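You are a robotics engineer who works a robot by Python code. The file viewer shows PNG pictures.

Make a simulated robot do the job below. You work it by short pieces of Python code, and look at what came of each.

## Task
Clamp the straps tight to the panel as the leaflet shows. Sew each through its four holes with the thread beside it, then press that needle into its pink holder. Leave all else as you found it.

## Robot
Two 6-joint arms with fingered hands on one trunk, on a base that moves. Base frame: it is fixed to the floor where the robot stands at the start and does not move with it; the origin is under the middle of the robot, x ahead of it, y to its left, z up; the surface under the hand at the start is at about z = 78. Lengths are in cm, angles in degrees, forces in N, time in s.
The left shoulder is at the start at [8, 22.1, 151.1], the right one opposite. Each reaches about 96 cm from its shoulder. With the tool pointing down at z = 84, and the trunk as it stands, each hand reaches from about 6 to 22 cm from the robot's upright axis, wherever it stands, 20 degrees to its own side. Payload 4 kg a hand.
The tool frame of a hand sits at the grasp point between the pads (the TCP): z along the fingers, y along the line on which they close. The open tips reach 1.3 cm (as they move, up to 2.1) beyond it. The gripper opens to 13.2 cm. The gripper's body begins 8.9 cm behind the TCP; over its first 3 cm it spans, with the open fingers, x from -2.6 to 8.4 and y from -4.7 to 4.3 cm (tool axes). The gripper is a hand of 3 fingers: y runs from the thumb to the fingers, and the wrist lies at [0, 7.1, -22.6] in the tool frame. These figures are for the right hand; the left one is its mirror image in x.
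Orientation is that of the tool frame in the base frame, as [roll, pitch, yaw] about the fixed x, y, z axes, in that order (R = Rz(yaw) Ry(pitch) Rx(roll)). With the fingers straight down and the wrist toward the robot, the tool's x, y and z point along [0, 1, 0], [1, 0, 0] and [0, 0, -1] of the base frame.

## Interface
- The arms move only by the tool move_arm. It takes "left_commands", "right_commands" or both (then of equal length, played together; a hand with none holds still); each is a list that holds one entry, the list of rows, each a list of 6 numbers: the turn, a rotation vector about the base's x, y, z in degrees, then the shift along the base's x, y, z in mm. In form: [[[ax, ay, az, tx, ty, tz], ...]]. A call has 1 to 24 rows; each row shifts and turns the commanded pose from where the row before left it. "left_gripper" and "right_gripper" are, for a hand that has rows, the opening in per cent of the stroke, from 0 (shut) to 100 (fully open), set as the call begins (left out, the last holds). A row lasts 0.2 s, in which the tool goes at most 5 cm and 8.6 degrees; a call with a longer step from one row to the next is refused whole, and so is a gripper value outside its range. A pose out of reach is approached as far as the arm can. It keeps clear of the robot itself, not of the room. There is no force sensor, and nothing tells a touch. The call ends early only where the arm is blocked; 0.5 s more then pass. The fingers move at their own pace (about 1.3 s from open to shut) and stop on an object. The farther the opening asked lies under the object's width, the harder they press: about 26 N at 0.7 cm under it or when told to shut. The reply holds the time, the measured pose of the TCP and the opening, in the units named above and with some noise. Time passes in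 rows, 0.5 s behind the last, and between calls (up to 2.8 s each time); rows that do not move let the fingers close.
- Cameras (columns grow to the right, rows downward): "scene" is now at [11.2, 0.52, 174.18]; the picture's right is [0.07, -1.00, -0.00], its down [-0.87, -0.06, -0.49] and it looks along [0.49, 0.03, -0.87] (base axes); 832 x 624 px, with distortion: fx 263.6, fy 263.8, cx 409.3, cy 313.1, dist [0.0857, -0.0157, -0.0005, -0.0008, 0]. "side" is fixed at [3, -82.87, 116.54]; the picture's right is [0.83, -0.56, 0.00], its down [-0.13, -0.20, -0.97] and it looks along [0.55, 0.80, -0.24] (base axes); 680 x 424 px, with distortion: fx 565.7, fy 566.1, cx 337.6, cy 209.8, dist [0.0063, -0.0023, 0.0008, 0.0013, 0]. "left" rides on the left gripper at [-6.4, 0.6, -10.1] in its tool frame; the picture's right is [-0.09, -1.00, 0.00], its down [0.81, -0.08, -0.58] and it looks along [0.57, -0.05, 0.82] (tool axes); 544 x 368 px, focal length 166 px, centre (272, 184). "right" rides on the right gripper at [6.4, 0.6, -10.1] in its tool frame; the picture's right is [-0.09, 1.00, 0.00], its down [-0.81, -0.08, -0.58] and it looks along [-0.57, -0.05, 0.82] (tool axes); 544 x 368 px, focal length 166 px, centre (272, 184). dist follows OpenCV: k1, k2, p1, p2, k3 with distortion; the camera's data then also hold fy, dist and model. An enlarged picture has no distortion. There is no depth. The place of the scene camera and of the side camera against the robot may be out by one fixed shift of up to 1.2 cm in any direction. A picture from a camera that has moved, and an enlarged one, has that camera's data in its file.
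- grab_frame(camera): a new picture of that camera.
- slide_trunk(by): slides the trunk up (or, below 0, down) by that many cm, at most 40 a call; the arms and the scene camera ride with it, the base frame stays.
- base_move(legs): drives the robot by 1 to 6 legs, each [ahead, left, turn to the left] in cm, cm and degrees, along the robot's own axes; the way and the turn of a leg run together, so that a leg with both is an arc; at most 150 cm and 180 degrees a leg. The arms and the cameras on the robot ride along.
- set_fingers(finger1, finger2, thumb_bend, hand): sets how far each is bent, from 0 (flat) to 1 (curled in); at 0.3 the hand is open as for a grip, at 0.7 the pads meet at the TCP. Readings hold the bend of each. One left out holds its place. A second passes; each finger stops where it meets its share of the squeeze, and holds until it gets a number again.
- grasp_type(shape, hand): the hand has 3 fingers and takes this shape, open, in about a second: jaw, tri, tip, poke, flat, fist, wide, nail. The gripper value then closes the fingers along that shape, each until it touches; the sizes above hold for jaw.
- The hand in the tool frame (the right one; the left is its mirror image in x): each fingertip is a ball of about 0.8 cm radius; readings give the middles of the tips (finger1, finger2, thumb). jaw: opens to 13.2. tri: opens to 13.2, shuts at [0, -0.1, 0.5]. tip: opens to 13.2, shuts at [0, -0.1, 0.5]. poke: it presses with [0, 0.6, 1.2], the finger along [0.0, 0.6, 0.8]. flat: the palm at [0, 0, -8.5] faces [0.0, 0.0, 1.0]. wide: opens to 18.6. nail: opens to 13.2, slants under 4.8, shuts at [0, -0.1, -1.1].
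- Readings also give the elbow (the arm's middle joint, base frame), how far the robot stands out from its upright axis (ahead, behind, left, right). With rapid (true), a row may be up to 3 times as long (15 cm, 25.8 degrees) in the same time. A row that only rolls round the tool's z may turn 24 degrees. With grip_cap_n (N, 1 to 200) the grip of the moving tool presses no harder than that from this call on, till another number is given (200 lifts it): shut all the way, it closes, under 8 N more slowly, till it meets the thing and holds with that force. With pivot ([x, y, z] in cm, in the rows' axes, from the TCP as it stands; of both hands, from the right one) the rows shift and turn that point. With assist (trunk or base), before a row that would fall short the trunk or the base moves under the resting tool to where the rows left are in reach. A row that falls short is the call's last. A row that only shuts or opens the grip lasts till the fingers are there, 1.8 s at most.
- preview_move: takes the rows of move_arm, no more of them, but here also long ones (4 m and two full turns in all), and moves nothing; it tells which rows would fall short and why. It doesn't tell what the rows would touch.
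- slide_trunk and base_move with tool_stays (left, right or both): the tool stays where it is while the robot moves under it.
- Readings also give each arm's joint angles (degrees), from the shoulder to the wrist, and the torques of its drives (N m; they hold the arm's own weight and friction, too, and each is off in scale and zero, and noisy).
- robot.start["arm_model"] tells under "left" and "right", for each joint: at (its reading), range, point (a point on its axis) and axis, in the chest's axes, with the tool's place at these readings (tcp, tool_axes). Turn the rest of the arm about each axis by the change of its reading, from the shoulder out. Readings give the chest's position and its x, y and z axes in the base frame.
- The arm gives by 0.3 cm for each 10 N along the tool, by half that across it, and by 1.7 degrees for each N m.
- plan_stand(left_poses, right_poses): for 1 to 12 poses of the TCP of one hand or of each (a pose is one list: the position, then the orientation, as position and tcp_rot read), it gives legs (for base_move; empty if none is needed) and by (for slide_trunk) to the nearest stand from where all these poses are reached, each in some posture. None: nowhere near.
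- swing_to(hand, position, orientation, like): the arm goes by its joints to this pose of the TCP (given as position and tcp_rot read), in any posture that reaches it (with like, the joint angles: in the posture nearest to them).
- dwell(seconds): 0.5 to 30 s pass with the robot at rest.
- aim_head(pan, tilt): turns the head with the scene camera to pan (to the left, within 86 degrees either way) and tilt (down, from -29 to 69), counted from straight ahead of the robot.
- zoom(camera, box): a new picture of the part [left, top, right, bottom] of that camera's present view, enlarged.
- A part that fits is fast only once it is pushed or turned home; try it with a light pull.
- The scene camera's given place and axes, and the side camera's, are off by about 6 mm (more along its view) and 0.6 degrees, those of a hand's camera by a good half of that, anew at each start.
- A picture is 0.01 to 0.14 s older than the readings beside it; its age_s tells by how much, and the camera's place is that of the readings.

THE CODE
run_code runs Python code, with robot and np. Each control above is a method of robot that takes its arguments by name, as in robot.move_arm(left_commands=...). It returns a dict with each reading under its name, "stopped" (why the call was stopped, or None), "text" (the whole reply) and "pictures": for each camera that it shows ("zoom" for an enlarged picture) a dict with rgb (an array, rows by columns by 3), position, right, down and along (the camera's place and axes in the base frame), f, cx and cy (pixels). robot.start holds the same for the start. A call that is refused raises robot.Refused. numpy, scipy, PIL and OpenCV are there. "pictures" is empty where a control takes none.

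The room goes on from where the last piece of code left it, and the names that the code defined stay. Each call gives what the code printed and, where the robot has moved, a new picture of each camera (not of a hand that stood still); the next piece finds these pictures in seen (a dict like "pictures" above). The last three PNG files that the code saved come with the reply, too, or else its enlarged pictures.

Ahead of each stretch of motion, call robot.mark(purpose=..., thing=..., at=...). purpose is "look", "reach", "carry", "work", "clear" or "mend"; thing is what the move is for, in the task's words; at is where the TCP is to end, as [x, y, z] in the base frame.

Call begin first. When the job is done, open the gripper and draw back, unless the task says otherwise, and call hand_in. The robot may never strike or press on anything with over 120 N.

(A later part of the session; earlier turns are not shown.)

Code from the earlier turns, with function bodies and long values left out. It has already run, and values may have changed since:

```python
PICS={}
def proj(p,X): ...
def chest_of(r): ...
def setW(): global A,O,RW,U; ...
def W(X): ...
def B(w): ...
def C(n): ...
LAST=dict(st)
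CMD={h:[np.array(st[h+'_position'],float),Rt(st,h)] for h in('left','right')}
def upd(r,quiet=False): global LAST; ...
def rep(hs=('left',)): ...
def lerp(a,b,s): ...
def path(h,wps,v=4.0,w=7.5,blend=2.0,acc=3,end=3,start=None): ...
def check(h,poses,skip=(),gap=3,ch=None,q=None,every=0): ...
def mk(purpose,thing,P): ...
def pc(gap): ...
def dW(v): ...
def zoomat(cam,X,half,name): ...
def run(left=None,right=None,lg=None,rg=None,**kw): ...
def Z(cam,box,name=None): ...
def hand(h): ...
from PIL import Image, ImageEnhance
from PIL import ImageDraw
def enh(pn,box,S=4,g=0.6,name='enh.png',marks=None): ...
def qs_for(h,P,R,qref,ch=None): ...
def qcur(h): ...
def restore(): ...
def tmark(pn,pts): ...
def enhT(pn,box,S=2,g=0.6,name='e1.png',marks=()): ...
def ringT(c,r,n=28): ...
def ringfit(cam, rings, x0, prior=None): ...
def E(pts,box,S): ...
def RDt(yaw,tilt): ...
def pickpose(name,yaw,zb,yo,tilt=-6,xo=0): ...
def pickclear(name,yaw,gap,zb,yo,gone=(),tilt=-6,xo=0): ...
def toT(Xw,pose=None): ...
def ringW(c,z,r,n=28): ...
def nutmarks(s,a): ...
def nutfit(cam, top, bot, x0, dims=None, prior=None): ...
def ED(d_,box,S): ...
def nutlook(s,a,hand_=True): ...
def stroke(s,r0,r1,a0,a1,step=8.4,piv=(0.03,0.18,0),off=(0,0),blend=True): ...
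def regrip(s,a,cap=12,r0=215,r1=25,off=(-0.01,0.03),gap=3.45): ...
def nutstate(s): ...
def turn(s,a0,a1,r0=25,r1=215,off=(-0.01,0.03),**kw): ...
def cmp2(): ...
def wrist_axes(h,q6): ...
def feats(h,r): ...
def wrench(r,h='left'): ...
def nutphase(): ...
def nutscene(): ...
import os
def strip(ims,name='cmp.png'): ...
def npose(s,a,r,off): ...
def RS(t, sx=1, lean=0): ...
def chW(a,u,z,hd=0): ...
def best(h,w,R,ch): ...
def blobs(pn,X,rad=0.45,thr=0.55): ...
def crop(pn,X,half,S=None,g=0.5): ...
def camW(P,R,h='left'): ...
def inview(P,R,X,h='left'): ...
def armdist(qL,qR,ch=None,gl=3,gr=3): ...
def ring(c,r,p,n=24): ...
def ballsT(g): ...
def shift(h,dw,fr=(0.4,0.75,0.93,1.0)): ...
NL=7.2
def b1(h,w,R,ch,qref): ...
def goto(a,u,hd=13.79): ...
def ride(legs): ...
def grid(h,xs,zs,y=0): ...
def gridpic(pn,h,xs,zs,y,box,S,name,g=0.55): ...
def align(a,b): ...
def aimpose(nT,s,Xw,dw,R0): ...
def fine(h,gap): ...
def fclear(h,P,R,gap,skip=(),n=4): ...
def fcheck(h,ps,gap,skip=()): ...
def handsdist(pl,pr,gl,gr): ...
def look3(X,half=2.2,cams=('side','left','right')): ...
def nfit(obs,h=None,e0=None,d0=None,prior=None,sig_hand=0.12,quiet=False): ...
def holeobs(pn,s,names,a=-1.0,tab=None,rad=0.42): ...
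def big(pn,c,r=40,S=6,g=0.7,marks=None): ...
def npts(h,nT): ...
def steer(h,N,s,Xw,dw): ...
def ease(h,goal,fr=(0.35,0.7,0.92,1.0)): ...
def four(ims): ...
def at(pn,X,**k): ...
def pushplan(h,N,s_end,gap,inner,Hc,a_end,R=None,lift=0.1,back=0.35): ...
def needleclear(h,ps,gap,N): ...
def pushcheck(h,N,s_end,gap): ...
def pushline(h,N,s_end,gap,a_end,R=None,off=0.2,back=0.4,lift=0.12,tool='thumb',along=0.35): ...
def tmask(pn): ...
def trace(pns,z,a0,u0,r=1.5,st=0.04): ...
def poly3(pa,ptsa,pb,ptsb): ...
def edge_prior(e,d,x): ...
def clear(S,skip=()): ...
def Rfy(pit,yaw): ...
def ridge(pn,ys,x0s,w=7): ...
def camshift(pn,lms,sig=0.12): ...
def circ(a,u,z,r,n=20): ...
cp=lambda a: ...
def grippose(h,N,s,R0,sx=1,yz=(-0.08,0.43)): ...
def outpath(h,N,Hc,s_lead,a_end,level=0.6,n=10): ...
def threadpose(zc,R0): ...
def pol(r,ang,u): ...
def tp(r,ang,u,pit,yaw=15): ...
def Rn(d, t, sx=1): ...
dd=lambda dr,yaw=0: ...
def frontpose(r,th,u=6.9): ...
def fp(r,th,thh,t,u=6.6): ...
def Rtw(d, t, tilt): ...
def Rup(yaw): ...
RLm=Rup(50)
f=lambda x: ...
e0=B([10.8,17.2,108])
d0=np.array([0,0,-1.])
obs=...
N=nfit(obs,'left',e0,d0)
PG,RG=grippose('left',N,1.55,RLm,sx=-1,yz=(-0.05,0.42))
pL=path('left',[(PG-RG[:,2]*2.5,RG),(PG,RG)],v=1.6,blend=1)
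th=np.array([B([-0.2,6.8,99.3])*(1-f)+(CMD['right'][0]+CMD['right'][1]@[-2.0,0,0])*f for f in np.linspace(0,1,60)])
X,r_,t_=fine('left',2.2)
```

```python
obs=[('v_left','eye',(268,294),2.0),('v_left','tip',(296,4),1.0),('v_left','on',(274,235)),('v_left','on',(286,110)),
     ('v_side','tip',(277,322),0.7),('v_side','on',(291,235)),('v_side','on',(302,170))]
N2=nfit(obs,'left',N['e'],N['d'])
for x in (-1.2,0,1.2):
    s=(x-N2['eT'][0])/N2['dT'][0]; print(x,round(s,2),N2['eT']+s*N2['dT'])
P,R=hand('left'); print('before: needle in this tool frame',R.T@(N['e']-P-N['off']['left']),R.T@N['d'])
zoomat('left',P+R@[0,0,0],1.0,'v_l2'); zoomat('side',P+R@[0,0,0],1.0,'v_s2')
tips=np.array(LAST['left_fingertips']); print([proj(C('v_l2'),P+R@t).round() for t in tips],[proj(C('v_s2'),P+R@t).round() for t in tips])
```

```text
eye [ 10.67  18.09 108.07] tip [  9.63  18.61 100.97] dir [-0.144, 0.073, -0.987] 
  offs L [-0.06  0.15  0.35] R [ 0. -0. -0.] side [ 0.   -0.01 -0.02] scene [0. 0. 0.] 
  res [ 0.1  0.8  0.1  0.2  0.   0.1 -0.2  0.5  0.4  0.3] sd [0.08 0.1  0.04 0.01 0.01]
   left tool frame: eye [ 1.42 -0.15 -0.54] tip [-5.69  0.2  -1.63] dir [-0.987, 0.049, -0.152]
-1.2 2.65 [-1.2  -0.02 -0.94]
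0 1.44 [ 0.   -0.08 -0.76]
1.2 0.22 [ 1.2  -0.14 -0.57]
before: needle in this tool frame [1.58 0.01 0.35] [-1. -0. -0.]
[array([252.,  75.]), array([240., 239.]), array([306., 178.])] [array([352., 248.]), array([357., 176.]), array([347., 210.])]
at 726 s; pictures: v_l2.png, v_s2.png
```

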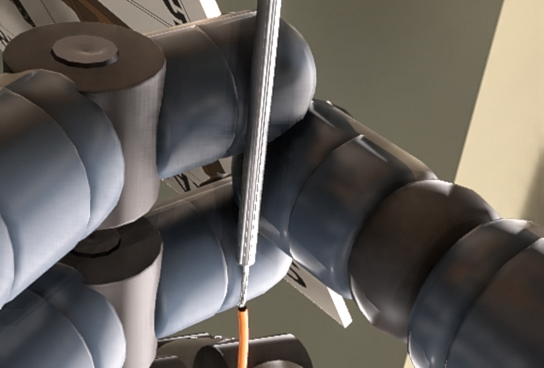

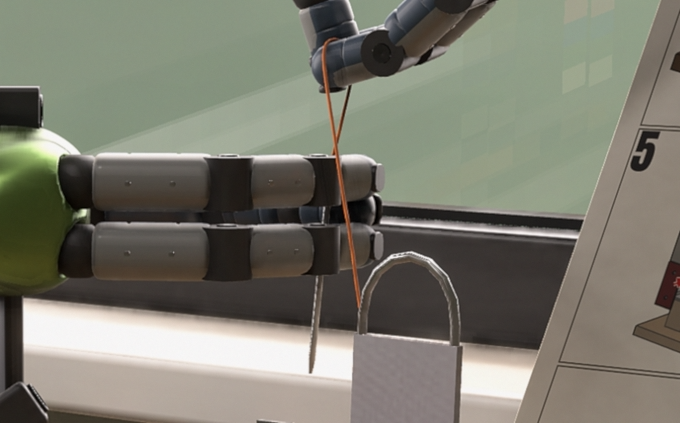

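```python
run(left=shift('left',-RW.T@RG[:,2]*0.17,(0.6,1.0,1.0)),lg=pc(1.2)); rep(); print(LAST['left_fingertips'])
robot.dwell(seconds=1.0)
def lookL():
    look3([11.1,17.1,104.6],4.9,('left','side'))
lookL()
four([at('v_left',N['e']+0.4*N['d']),at('v_left',N['e']+7.0*N['d']),at('v_side',N['e']),at('v_side',N['e']+7.2*N['d'])])
```

```text
left t 730.1 W [ 10.92  17.5  106.39] meas-cmd [ 0.11  0.01 -0.11] [-0.3  0.1  0. ] gap 1.25 q [  10.   10.   93.   58.  -24. -145.]
[[-1.23, 1.38, 0.51], [1.21, 1.36, 0.47], [-0.02, -1.42, 0.5]]
at 731 s; pictures: scene, left, side, v_left.png, v_side.png, o1.png
```

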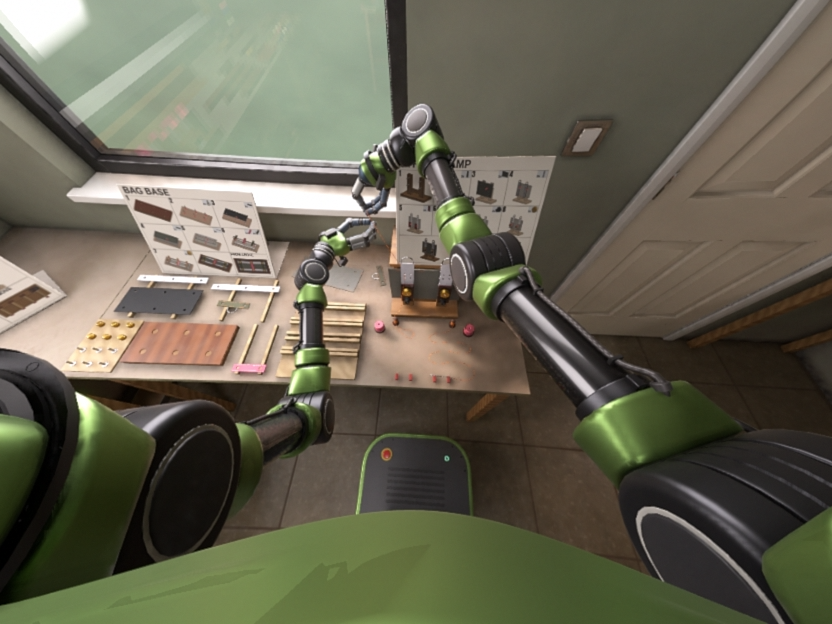

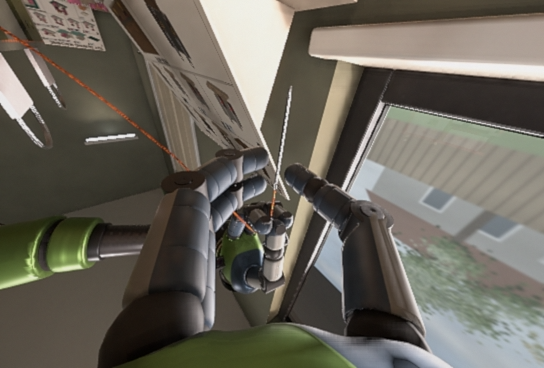

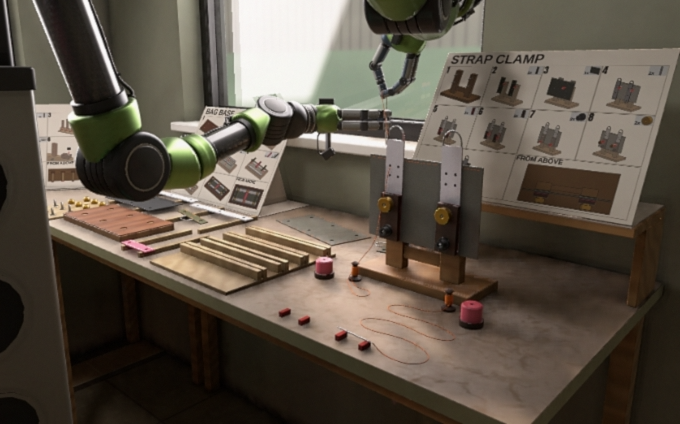

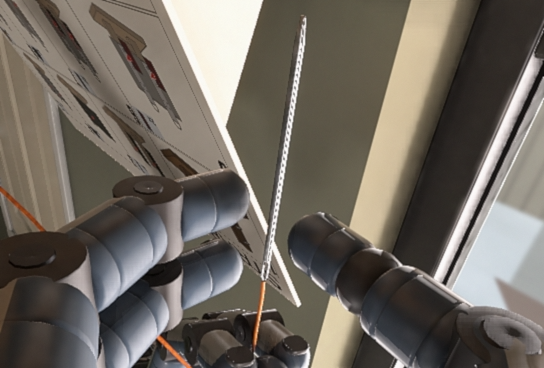

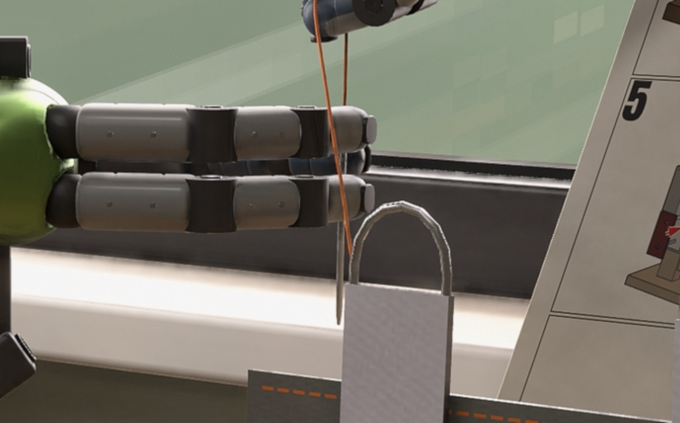

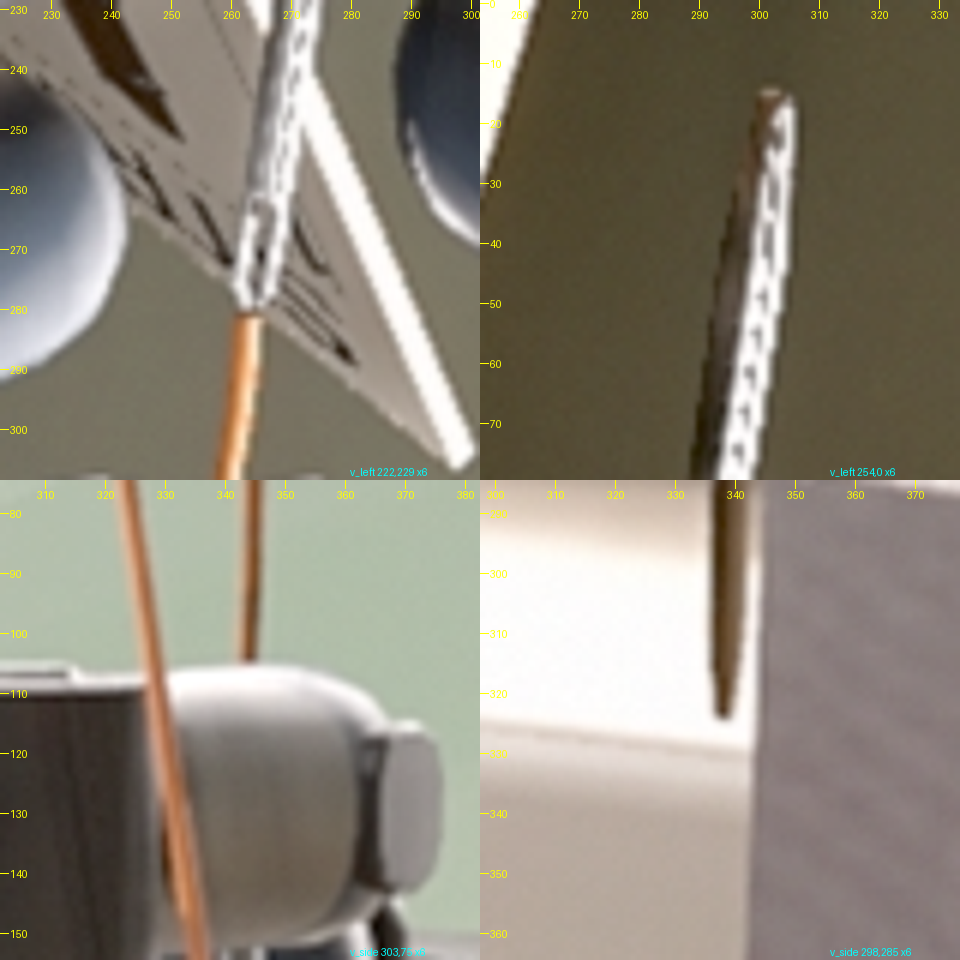

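```python
obs=[('v_left','eye',(263,280.5),1.0),('v_left','tip',(302.5,14.5),1.0),('v_left','on',(270,235)),('v_left','on',(294.5,75)),
     ('v_side','tip',(338,324),0.7),('v_side','on',(339,290)),('v_side','on',(344,103))]
N=nfit(obs,'left',N['e'],N['d'])
P,R=hand('left'); P=P+N['off']['left']; tips=np.array([[-1.2,1.39,0.5],[1.2,1.39,0.5],[0,-1.42,0.45]])
def overlay(pn,balls,c,r=60,S=8,name='o1.png',pts=()):
    x0,y0=int(c[0]-r),int(c[1]-r); im=enh(pn,[x0,y0,x0+2*r,y0+2*r],S,g=0.7,name='tmp_.png'); os.remove('tmp_.png'); d=ImageDraw.Draw(im); cam=C(pn)
    for X,rad in balls:
        v=X-cam['position']; v/=np.linalg.norm(v); e1=np.cross(v,[0,0,1.]); e1/=np.linalg.norm(e1); e2=np.cross(v,e1)
        for a in np.linspace(0,6.28,40):
            q=(proj(cam,X+rad*(np.cos(a)*e1+np.sin(a)*e2))-[x0,y0]+0.5)*S; d.ellipse([q[0]-1,q[1]-1,q[0]+1,q[1]+1],fill=(0,255,0))
        q=(proj(cam,X)-[x0,y0]+0.5)*S; d.ellipse([q[0]-2,q[1]-2,q[0]+2,q[1]+2],fill=(0,255,0))
    for X in pts:
        q=(proj(cam,X)-[x0,y0]+0.5)*S; d.ellipse([q[0]-2,q[1]-2,q[0]+2,q[1]+2],fill=(255,0,255))
    im.save(name); return im
overlay('v_side',[(P+R@t,0.8) for t in tips],(345,165),70,6,'o1.png',[P+R@[x,0,0.47] for x in np.arange(-5,3,0.5)])
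P0,_=hand('left'); overlay('v_left',[(P0+R@t,0.8) for t in tips],(265,235),80,6,'o2.png',[P0+R@[x,0,0.47] for x in np.arange(-5,3,0.5)])
```

```text
eye [ 11.24  17.17 107.9 ] tip [ 11.22  17.18 100.7 ] dir [-0.004, 0.0, -1.0] 
  offs L [ 0.07 -0.07  0.09] R [-0.  0. -0.] side [-0.    0.   -0.01] scene [0. 0. 0.] 
  res [ 0.2 -0.4  0.4  0.4  0.   0.6  0.1  0.1 -0.1 -0.2] sd [0.08 0.1  0.04 0.   0.01]
   left tool frame: eye [ 1.47 -0.05  0.38] tip [-5.73 -0.15  0.34] dir [-1.0, -0.013, -0.006]
at 731 s; pictures: o1.png, o2.png
```

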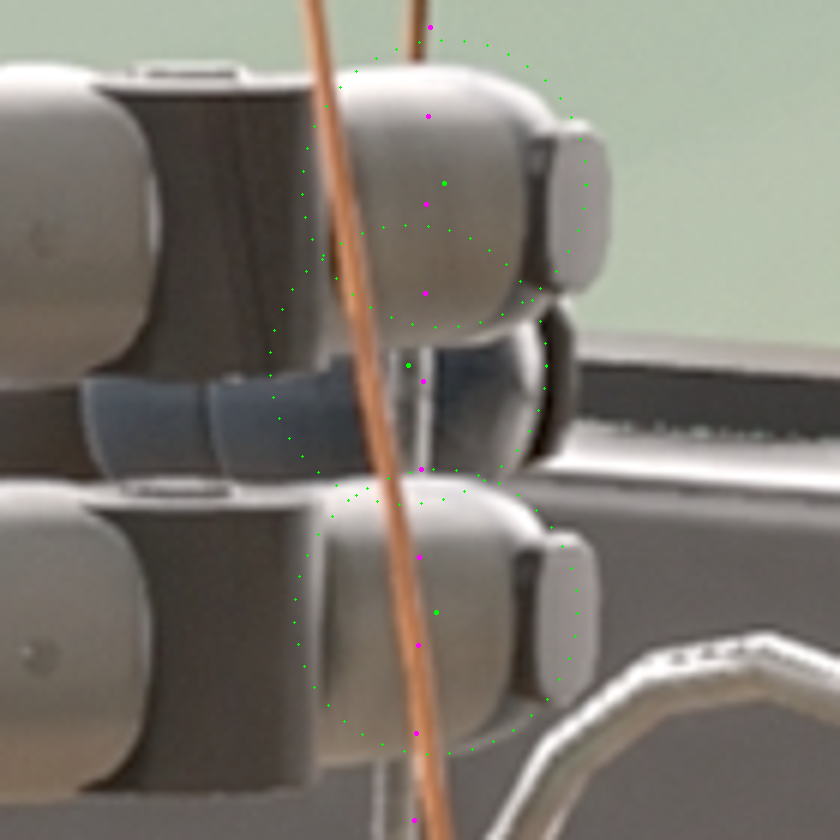

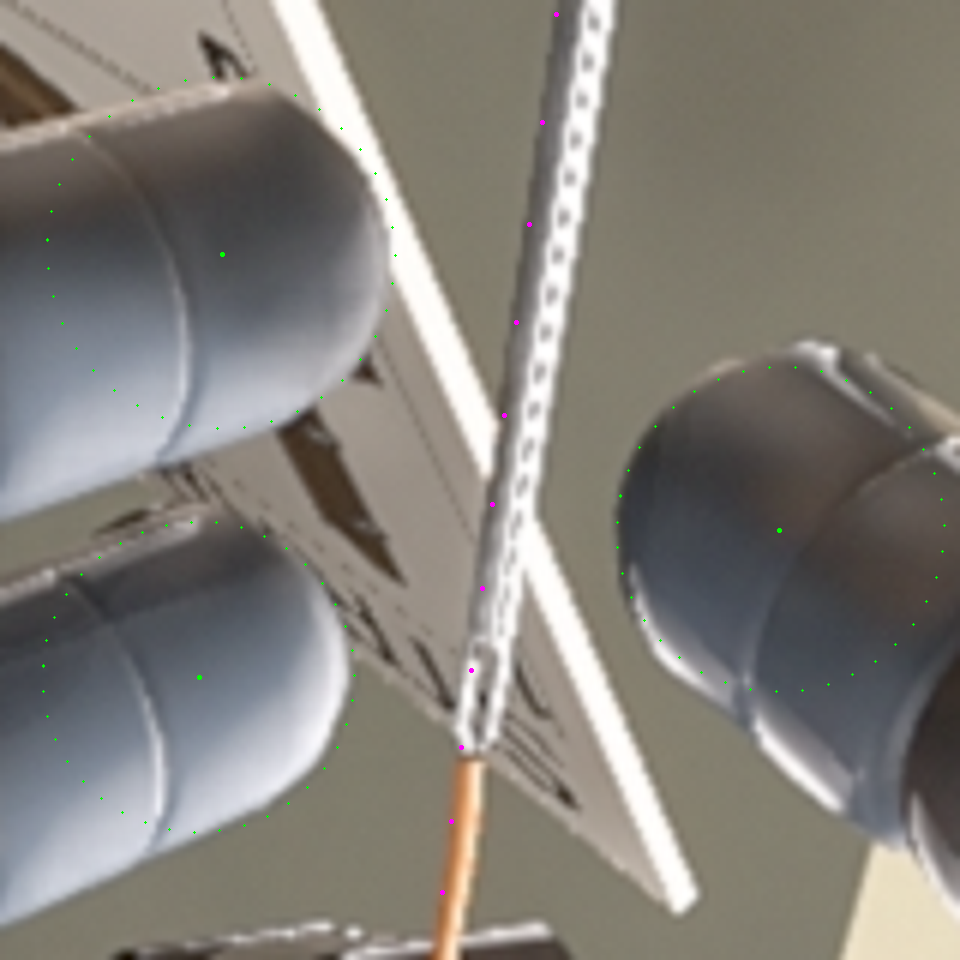

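```python
run(left=[tuple(CMD['left'])],lg=0,grip_cap_n=4); print(LAST['left_fingertips'],LAST['left_finger_gap'])
r=robot.dwell(seconds=1.0); upd(r); print(LAST['left_fingertips'])
lookL()
def ov(name1='o1.png',name2='o2.png'):
    tips=np.array(LAST['left_fingertips']); P,R=hand('left')
    overlay('v_side',[(P+R@t,0.8) for t in tips],proj(C('v_side'),P+R@[-1.8,0,0.4]),120,4,name1,[P+R@[x,0,0.47] for x in np.arange(-6,3,0.5)])
    overlay('v_left',[(P+R@t,0.8) for t in tips],(272,160),155,3,name2,[P+R@[x,0,0.47] for x in np.arange(-6,3,0.5)])
ov()
```

```text
[[-1.2, 0.66, 0.57], [1.22, 0.48, 0.47], [0.0, -0.51, 0.36]] 0.0
[[-1.2, 0.66, 0.57], [1.22, 0.48, 0.47], [0.0, -0.51, 0.36]]
at 734 s; pictures: scene, left, side, v_side.png, o1.png, o2.png
```

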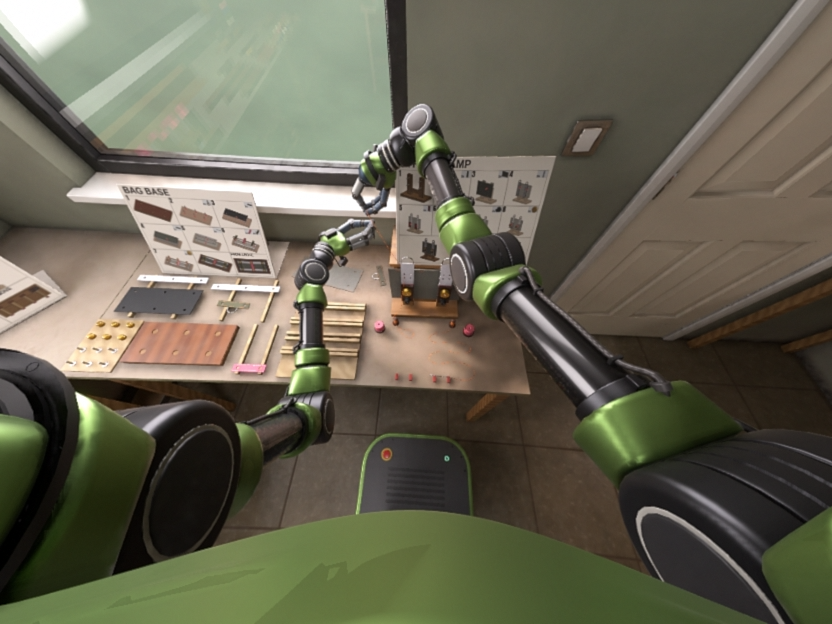

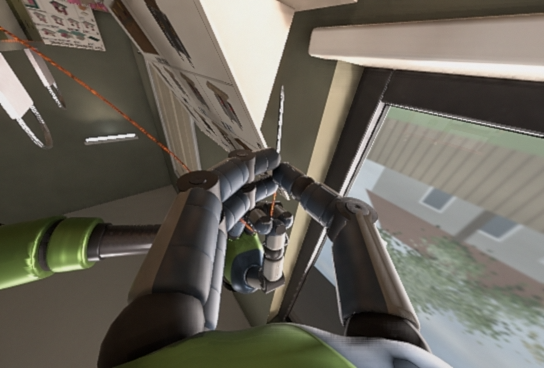

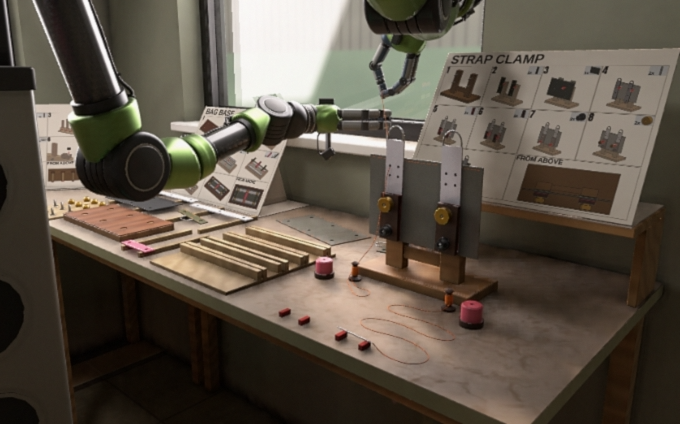

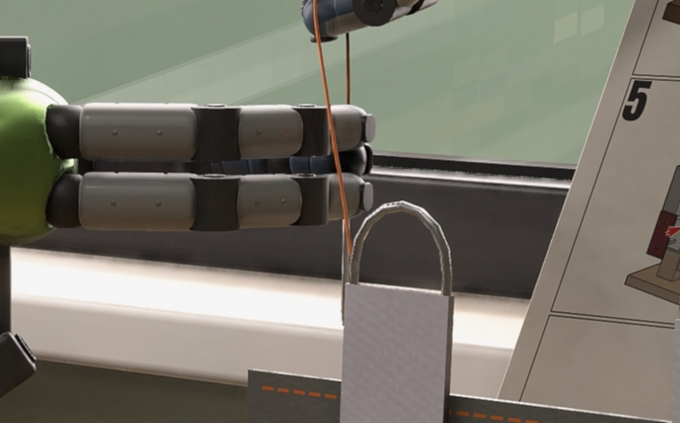

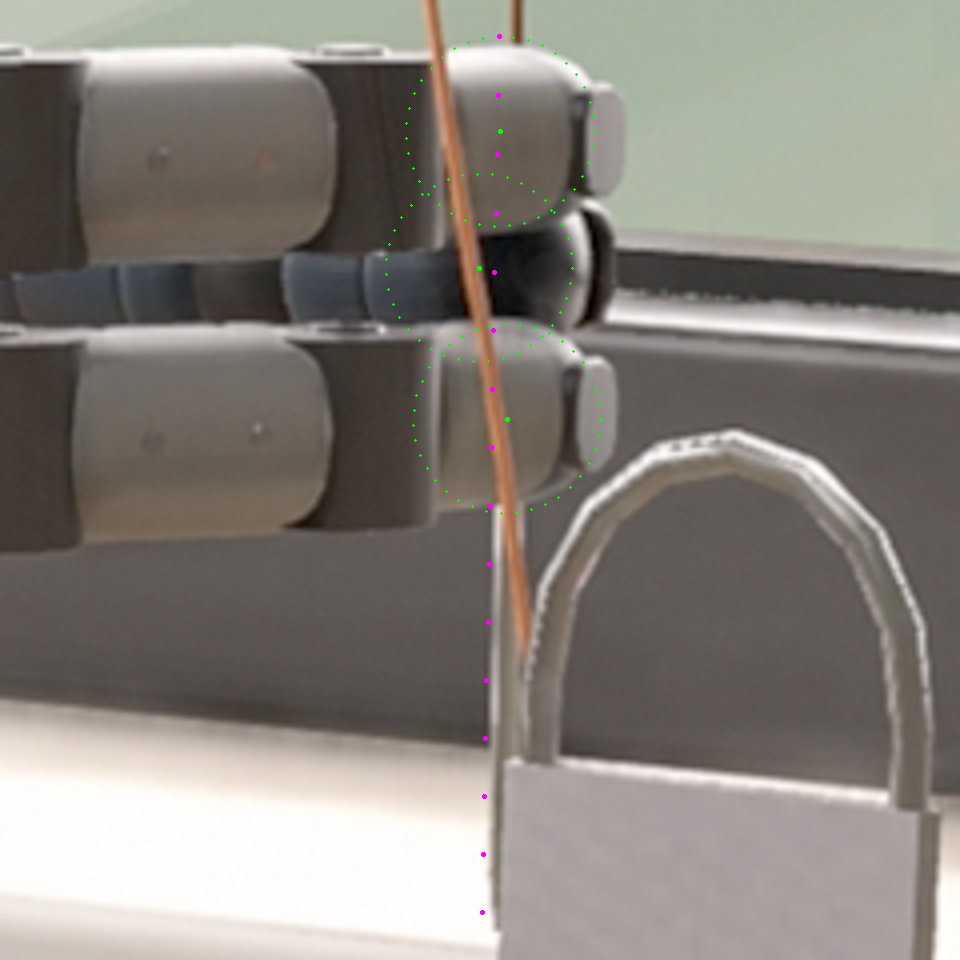

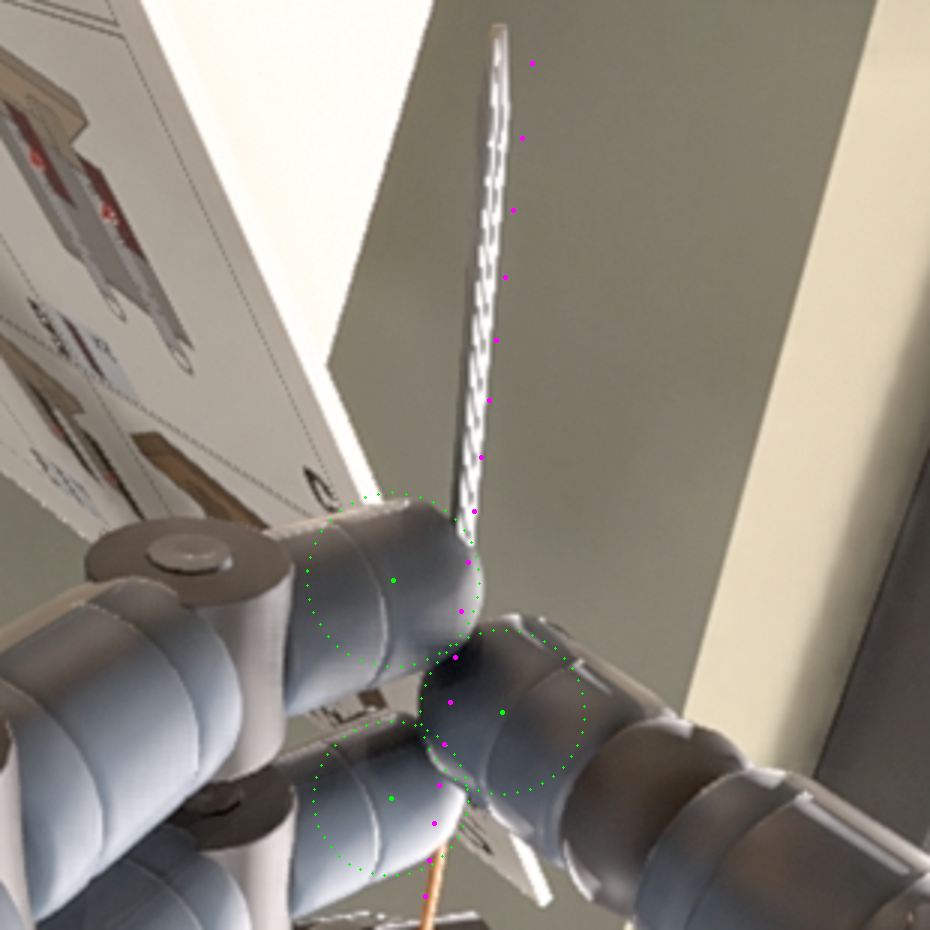

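```python
BOXL=[222,72,342,200]
def snapL(name):
    p=Z('left',[190,70,370,200],name); return p
snapL('s0')
run(left=shift('left',[-0.45,0.5,0.9])); rep(); print(LAST['left_fingertips'])
snapL('s1'); look3([11.1,17.1,105.6],4.9,('side',))
a=np.asarray(PICS['s0']['rgb']);b=np.asarray(PICS['s1']['rgb']); print(a.shape); Image.fromarray(np.hstack([a,b])).save('o1.png')
```

```text
left t 735.0 W [ 10.4   17.97 107.09] meas-cmd [ 0.04 -0.02 -0.31] [-0.2  0.   0. ] gap 0.0 q [  11.   10.   95.   56.  -25. -143.]
[[-1.2, 0.66, 0.57], [1.22, 0.48, 0.47], [0.0, -0.51, 0.36]]
(368, 544, 3)
at 735 s; pictures: scene, left, side, s1.png, v_side.png, o1.png
```

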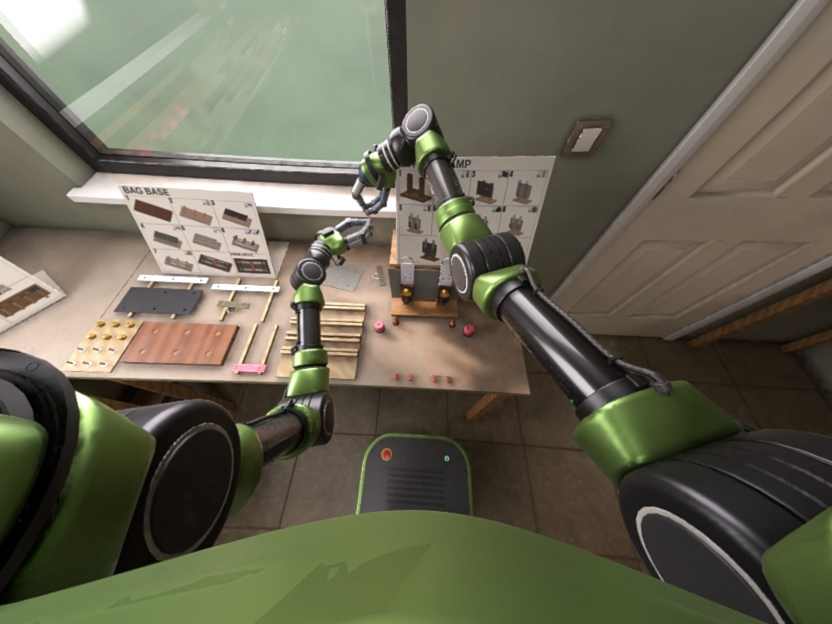

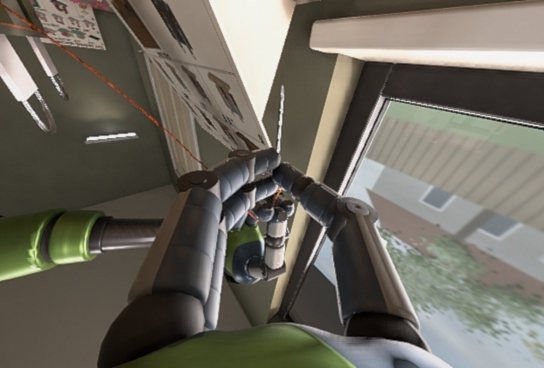

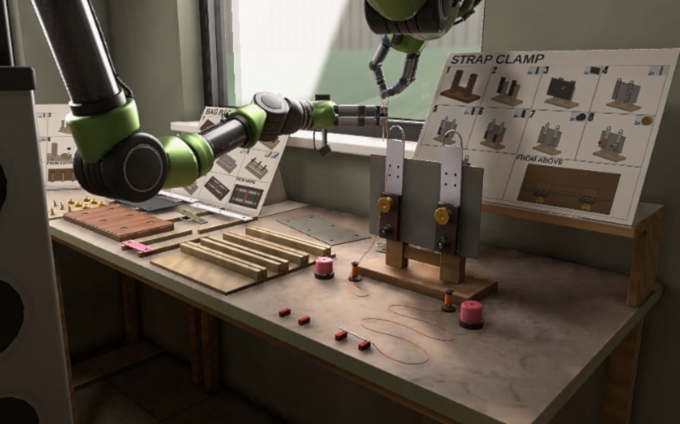

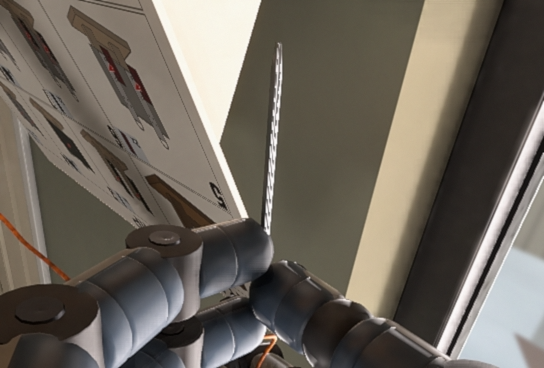

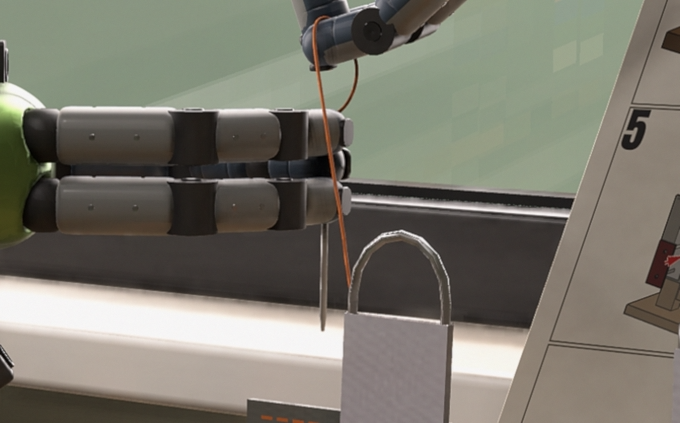

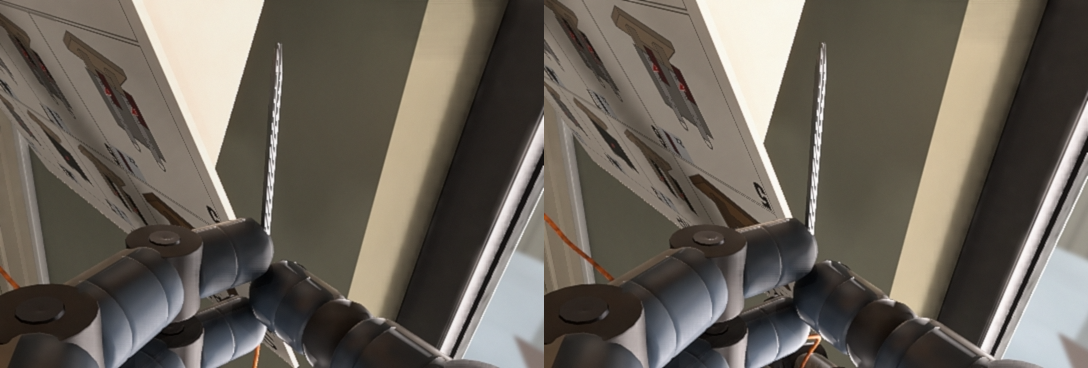

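```python
P,R=CMD['right']; Rr=RS(-8,1,-5); g=(B([8.5,10.5,115.5]),Rr)
ps=[(P,R)]*2+path('right',[(P+dW([0.2,-3.0,1.2]),lerp((P,R),g,0.5)[1]),g],v=1.6,w=6,blend=1.5); check('right',ps,gap=5); print(min(handsdist(tuple(CMD['left']),p,0,5) for p in ps))
mk('clear','left thread',g[0])
run(right=ps,rg=pc(5.0)); rep(('left','right')); print(LAST['left_fingertips'])
look3([8,14,105],11,('side',)); snapL('s1')
```

```text
right 10 rows; ikerr 0.0 joint margin (np.float64(19.0), 9, array([-20.,  56.,  68.,  43., -96., 124.])) max step 6 end q [-20.  56.  68.  43. -96. 124.] 
   clear [(2.8, 'leaflet', 'tip', 0), (4.9, 'wall', 'cam', 0), (10.1, 'sL', 'tip', 9)]
(np.float64(1.3), 'fing', 'fing')
left t 738.9 W [ 10.37  17.97 107.35] meas-cmd [ 0.01 -0.02 -0.05] [-0.3  0.1  0. ] gap 0.0 q [  11.   10.   95.   56.  -25. -142.]
right t 738.9 W [  8.55  10.58 115.4 ] meas-cmd [ 0.05  0.08 -0.1 ] [ 0.2 -0.3  0. ] gap 5.0 q [-20.  55.  70.  43. -96. 125.]
[[-1.2, 0.66, 0.57], [1.22, 0.48, 0.47], [0.0, -0.51, 0.36]]
at 739 s; pictures: scene, right, side, v_side.png, s1.png
```

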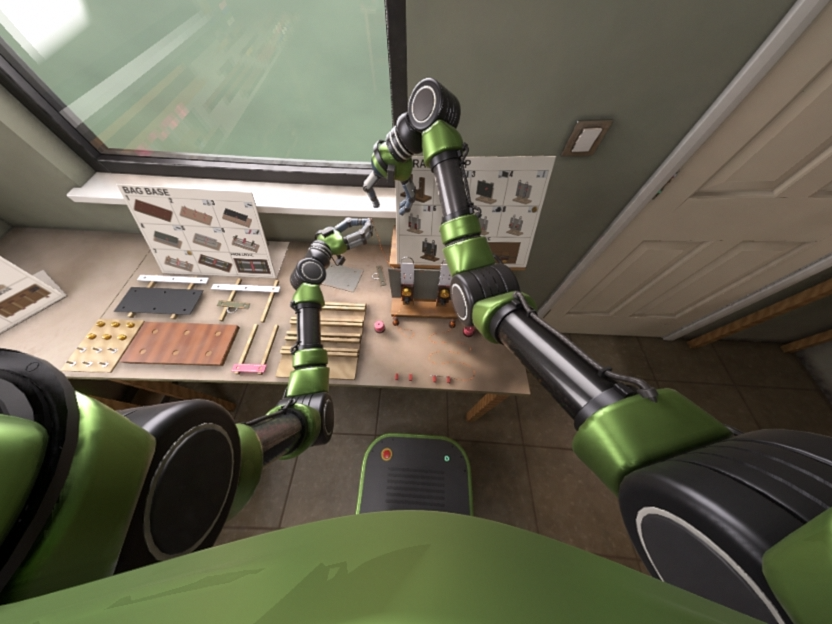

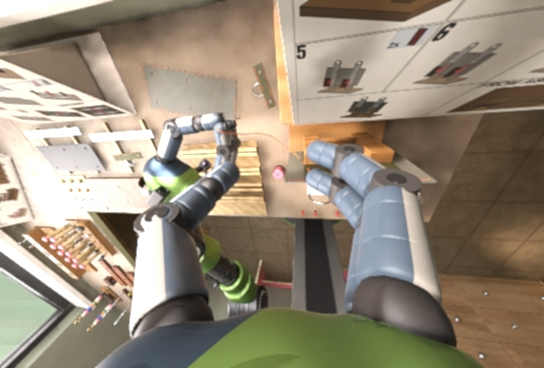

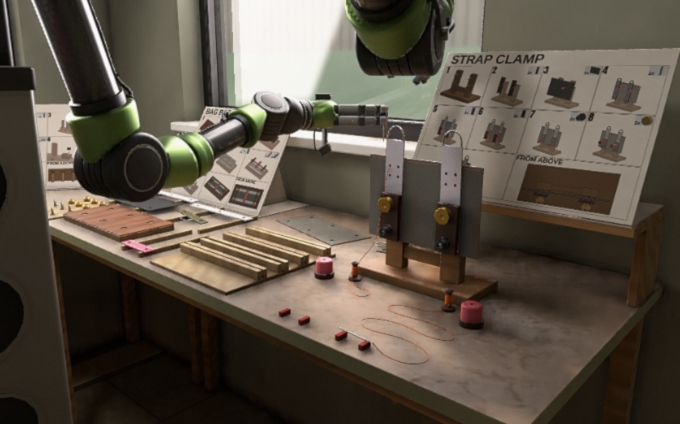

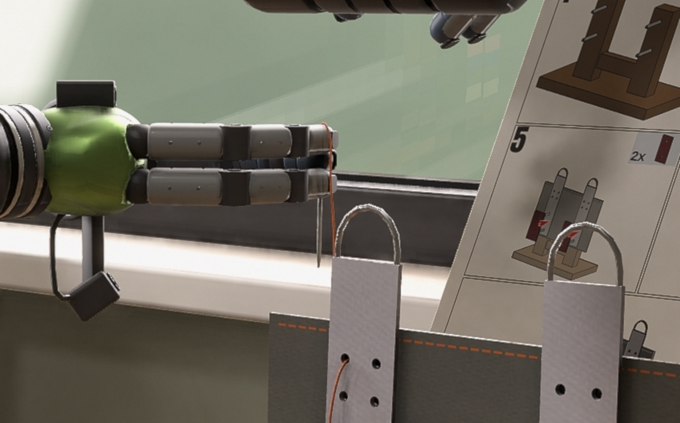

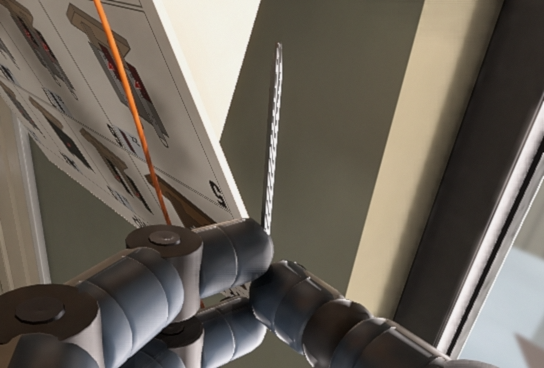

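```python
look3([-7,8,86],11,('side','scene')); zoomat('right',B([-8,9,80]),10,'v_right')
```

```text
at 739 s; pictures: v_side.png, v_scene.png, v_right.png
```

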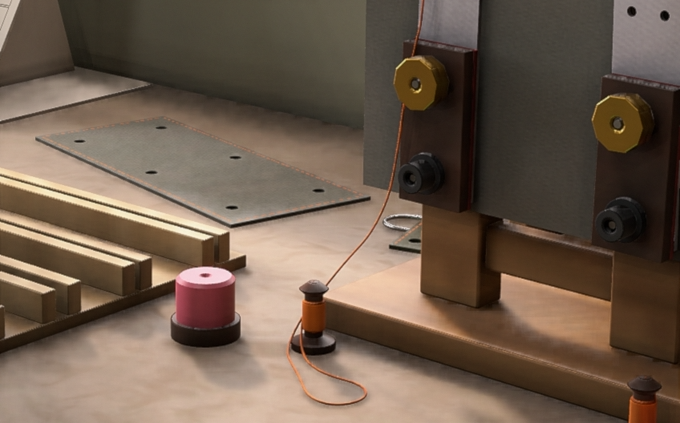

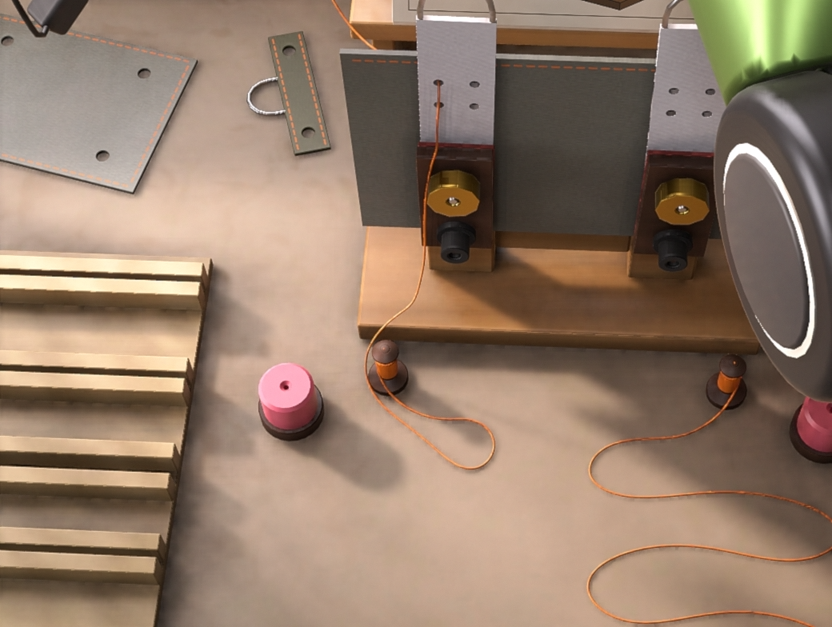

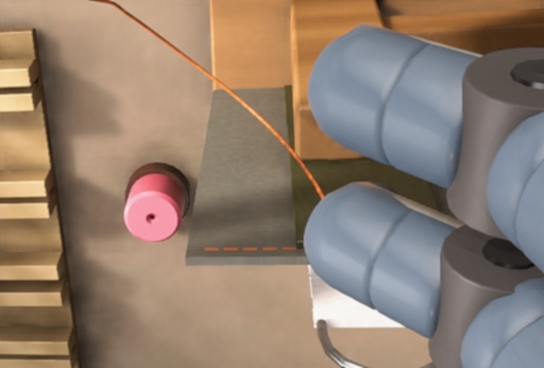

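```python
snapL('s1'); look3([10.6,17.7,105.0],4.9,('left','side'))
four([big('v_left',(280,30)),big('v_left',(266,200)),big('v_side',(338,320)),big('v_side',(340,240))])
```

```text
at 739 s; pictures: v_left.png, v_side.png, o1.png
```

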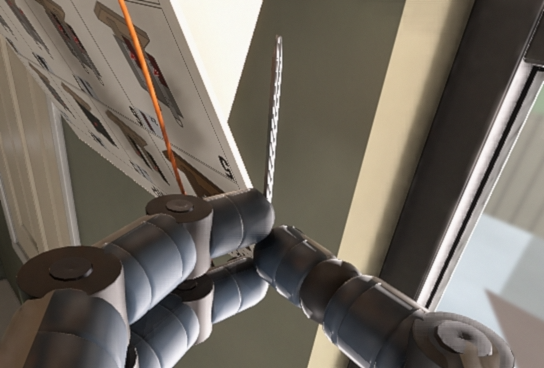

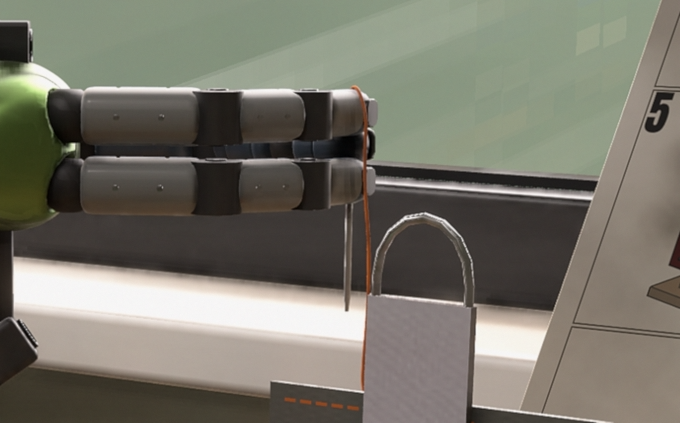

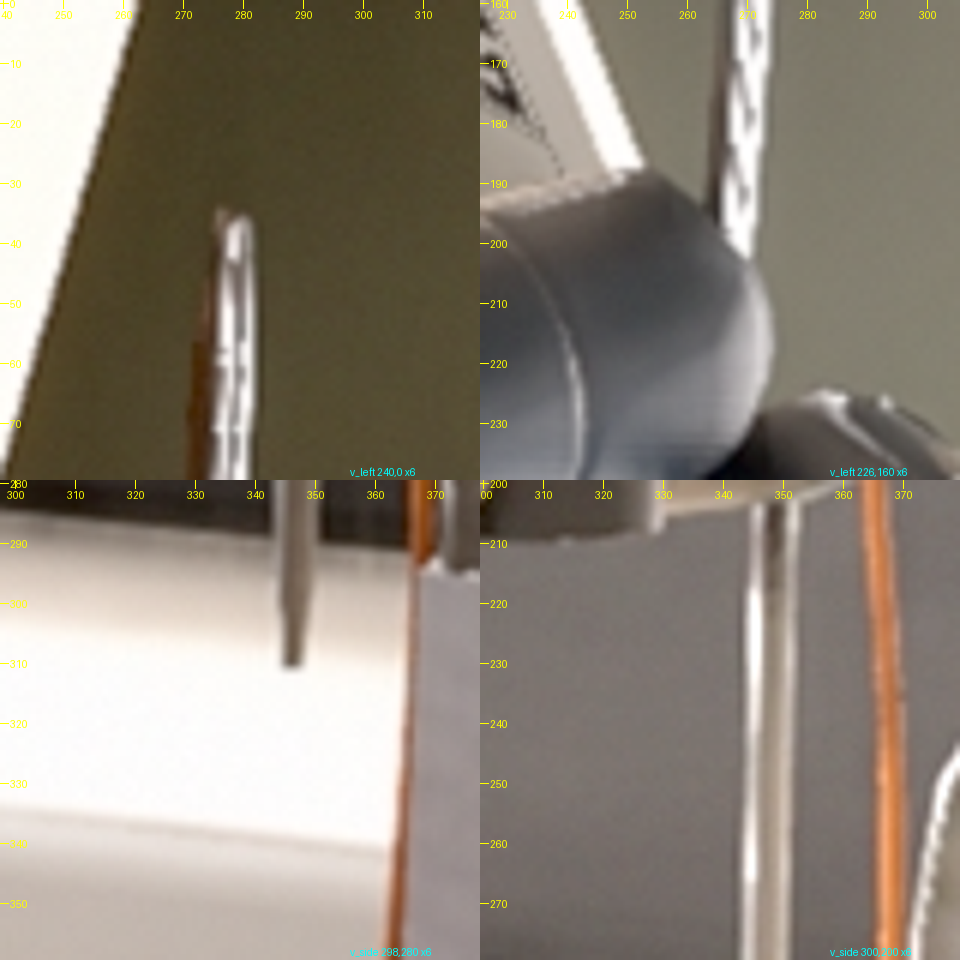

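```python
obs=[('v_left','tip',(278.3,35),1.0),('v_left','on',(276,75)),('v_left','on',(269.5,165)),('v_left','on',(267.5,190)),
     ('v_side','tip',(346,310.5),0.7),('v_side','on',(347,275)),('v_side','on',(348.7,208))]
N=nfit(obs,'left',B([10.7,17.6,108.8]),np.array([0,0,-1.])); NT=dict(N)
ch2=(chest_of(LAST)[0]+[0,0,7.0],chest_of(LAST)[1]); up=np.array([0,0,7.0])
AIM={('L','li'):np.array([5.05,97.43]),('L','ui'):np.array([5.03,99.23]),('L','lo'):np.array([6.85,97.47]),('L','uo'):np.array([6.82,99.27])}
R2=RS(57,1)
Pin,Rin=aimpose(NT,NL,np.r_[0.7,AIM['L','li']],[-1,0,0],R2); print(W(Pin),fclear('left',Pin,Rin,0.0))
P,R=CMD['left']; P=P+up
Rfar=lerp((P,R),(P,Rin),0.75)[1]; Efar=B([18.0,30.5,113.5]); Pfar=Efar-Rfar@NT['eT']; print('thread',np.linalg.norm(W(Efar)-[-0.2,6.8,99.3]),W(Pfar))
Rmid=lerp((P,R),(P,Rin),0.55)[1]
out=path('left',[(B([14.0,24,113.5]),Rmid),(Pfar,Rfar)],v=1.7,w=7.0,start=(P,R),end=4)
back=path('left',[(B([9.5,21,105]),Rin),(B([6.6,12,100.5]),Rin),(Pin,Rin)],v=3.2,w=7,start=(Pfar,Rfar),blend=3,end=4)
q0=qs_for('left',P,R,qcur('left'),ch2); q1=check('left',out,gap=0,ch=ch2,q=q0,every=3); qL=check('left',back,gap=0,ch=ch2,q=q1,every=3); fcheck('left',back,0.0)
RRf=RS(-20,1,-5); PRf=B([-3.6,4.6,101.5]); Pr,Rr=CMD['right']; Pr=Pr+up
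pR=path('right',[(B([0,2,116]),lerp((Pr,Rr),(Pr,RRf),0.7)[1]),(B([-4.8,3.0,108.5]),RRf),(PRf,RRf)],v=2.6,w=6,start=(Pr,Rr),blend=3)
qR=check('right',pR,gap=1.6,ch=ch2,q=qs_for('right',Pr,Rr,qcur('right'),ch2)); fcheck('right',pR,2.0); print(len(out),len(back),len(pR),armdist(qL,qR,ch2),handsdist((Pin,Rin),(PRf,RRf),0,1.6))
Pe,Re=aimpose(NT,NL,np.r_[-3.45,AIM['L','li']],[-1,0,0],R2); print(W(Pe),handsdist((Pe,Re),(PRf,RRf),0,1.6),handsdist((Pe,Re),(B([-3.2,4.9,97.8]),RRf),1,1.6))
```

```text
eye [ 10.93  17.56 108.82] tip [ 10.53  17.3  101.63] dir [-0.055, -0.037, -0.998] 
  offs L [0.   0.01 0.06] R [0. 0. 0.] side [-0. -0. -0.] scene [0. 0. 0.] 
  res [ 0.2  0.1  0.3  0.1 -0.1  0.   0.1 -0.   0. ] sd [0.1  0.11 0.04 0.01 0.01]
   left tool frame: eye [ 1.5  -0.09  0.71] tip [-5.69  0.28  0.63] dir [-0.999, 0.051, -0.011]
[ 6.39  5.63 97.82] [(1.3, 'leaflet', 'thumb'), (2.4, 'shelf', 'thumb'), (4.1, 'gL', 'hub'), (4.1, 'postL', 'fing')]
thread 33.084286300296704 [ 16.44  31.03 113.31]
   0 [ 10.5  18.3 114.4] [  11.   11.   95.   51.  -28. -137.] [(12.4, 'wall', 'tip'), (12.7, 'sL', 'finger')]
   3 [ 11.9  20.5 114. ] [  14.   18.   95.   33.  -49. -117.] [(11.1, 'wall', 'tip'), (15.7, 'sL', 'finger')]
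   6 [ 13.4  23.  113.6] [  16.   29.   86.   27.  -71. -109.] [(9.7, 'wall', 'tip'), (18.9, 'sL', 'tip')]
   9 [ 15.1  27.2 113.4] [  18.   41.   70.   25.  -83. -109.] [(8.2, 'wall', 'finger'), (23.4, 'sL', 'tip')]
   12 [ 16.3  30.6 113.3] [  20.   51.   54.   23.  -86. -111.] [(6.9, 'wall', 'box'), (26.8, 'sL', 'tip')]
left 14 rows; ikerr 0.0 joint margin (np.float64(28.8), 13, array([  21.,   52.,   51.,   23.,  -86., -112.])) max step 8 end q [  21.   52.   51.   23.  -86. -112.] 
   clear [(6.6, 'wall', 'box', 13), (12.7, 'sL', 'finger', 0), (14.9, 'pan', 'finger', 0), (27.3, 'shelf', 'tip', 13)]
   0 [ 16.   30.3 112.7] [  20.   52.   52.   23.  -87. -111.] [(6.8, 'wall', 'box'), (26.2, 'sL', 'tip')]
   3 [ 12.1  24.8 108.1] [  16.   47.   54.   19.  -95. -105.] [(8.7, 'wall', 'box'), (18.5, 'pan', 'tip')]
   6 [  8.5  17.9 103.4] [ 10.  42.  57.  17. -99. -98.] [(9.9, 'pan', 'tip'), (11.1, 'wall', 'box')]
   9 [ 6.5  9.8 99.6] [  2.  36.  61.  17. -95. -92.] [(2.1, 'leaflet', 'finger'), (4.5, 'shelf', 'tip')]
   12 [ 6.4  5.6 97.8] [ -2.  35.  59.  17. -91. -89.] [(1.2, 'leaflet', 'finger'), (2.4, 'shelf', 'finger')]
left 13 rows; ikerr 0.0 joint margin (np.float64(16.0), 5, array([  12.,   44.,   55.,   17.,  -99., -101.])) max step 3 end q [ -2.  35.  59.  17. -91. -89.] 
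   clear [(1.2, 'leaflet', 'finger', 12), (2.4, 'shelf', 'finger', 12), (3.3, 'pan', 'cam', 12), (4.4, 'gL', 'tip', 10)]
  fine left [(1.3, 'leaflet', 'thumb', 12), (2.4, 'shelf', 'thumb', 12), (4.1, 'gL', 'hub', 11), (4.1, 'postL', 'fing', 12), (4.3, 'pan', 'hub', 11)]
right 14 rows; ikerr 0.0 joint margin (np.float64(15.2), 5, array([ -13.,   35.,   94.,   53., -100.,  126.])) max step 6 end q [-14.  19.  92.  56. -85. 112.] 
   clear [(0.5, 'sL', 'tip', 13), (0.7, 'pan', 'tip', 13), (1.2, 'gL', 'tip', 13), (1.7, 'sR', 'finger', 11)]
  fine right [(0.5, 'pan', 'hub', 13), (0.6, 'sL', 'fing', 13), (1.3, 'gL', 'fing', 13), (1.6, 'sR', 'hub', 11), (3.9, 'gR', 'hub', 13)]
14 13 14 (np.float64(4.4), 'cam', 'tip') (np.float64(5.5), 'hub', 'fing')
[ 2.24  5.63 97.82] (np.float64(1.6), 'hub', 'fing') (np.float64(1.8), 'fing', 'fing')
at 739 s; pictures: none, as the robot has not moved
```

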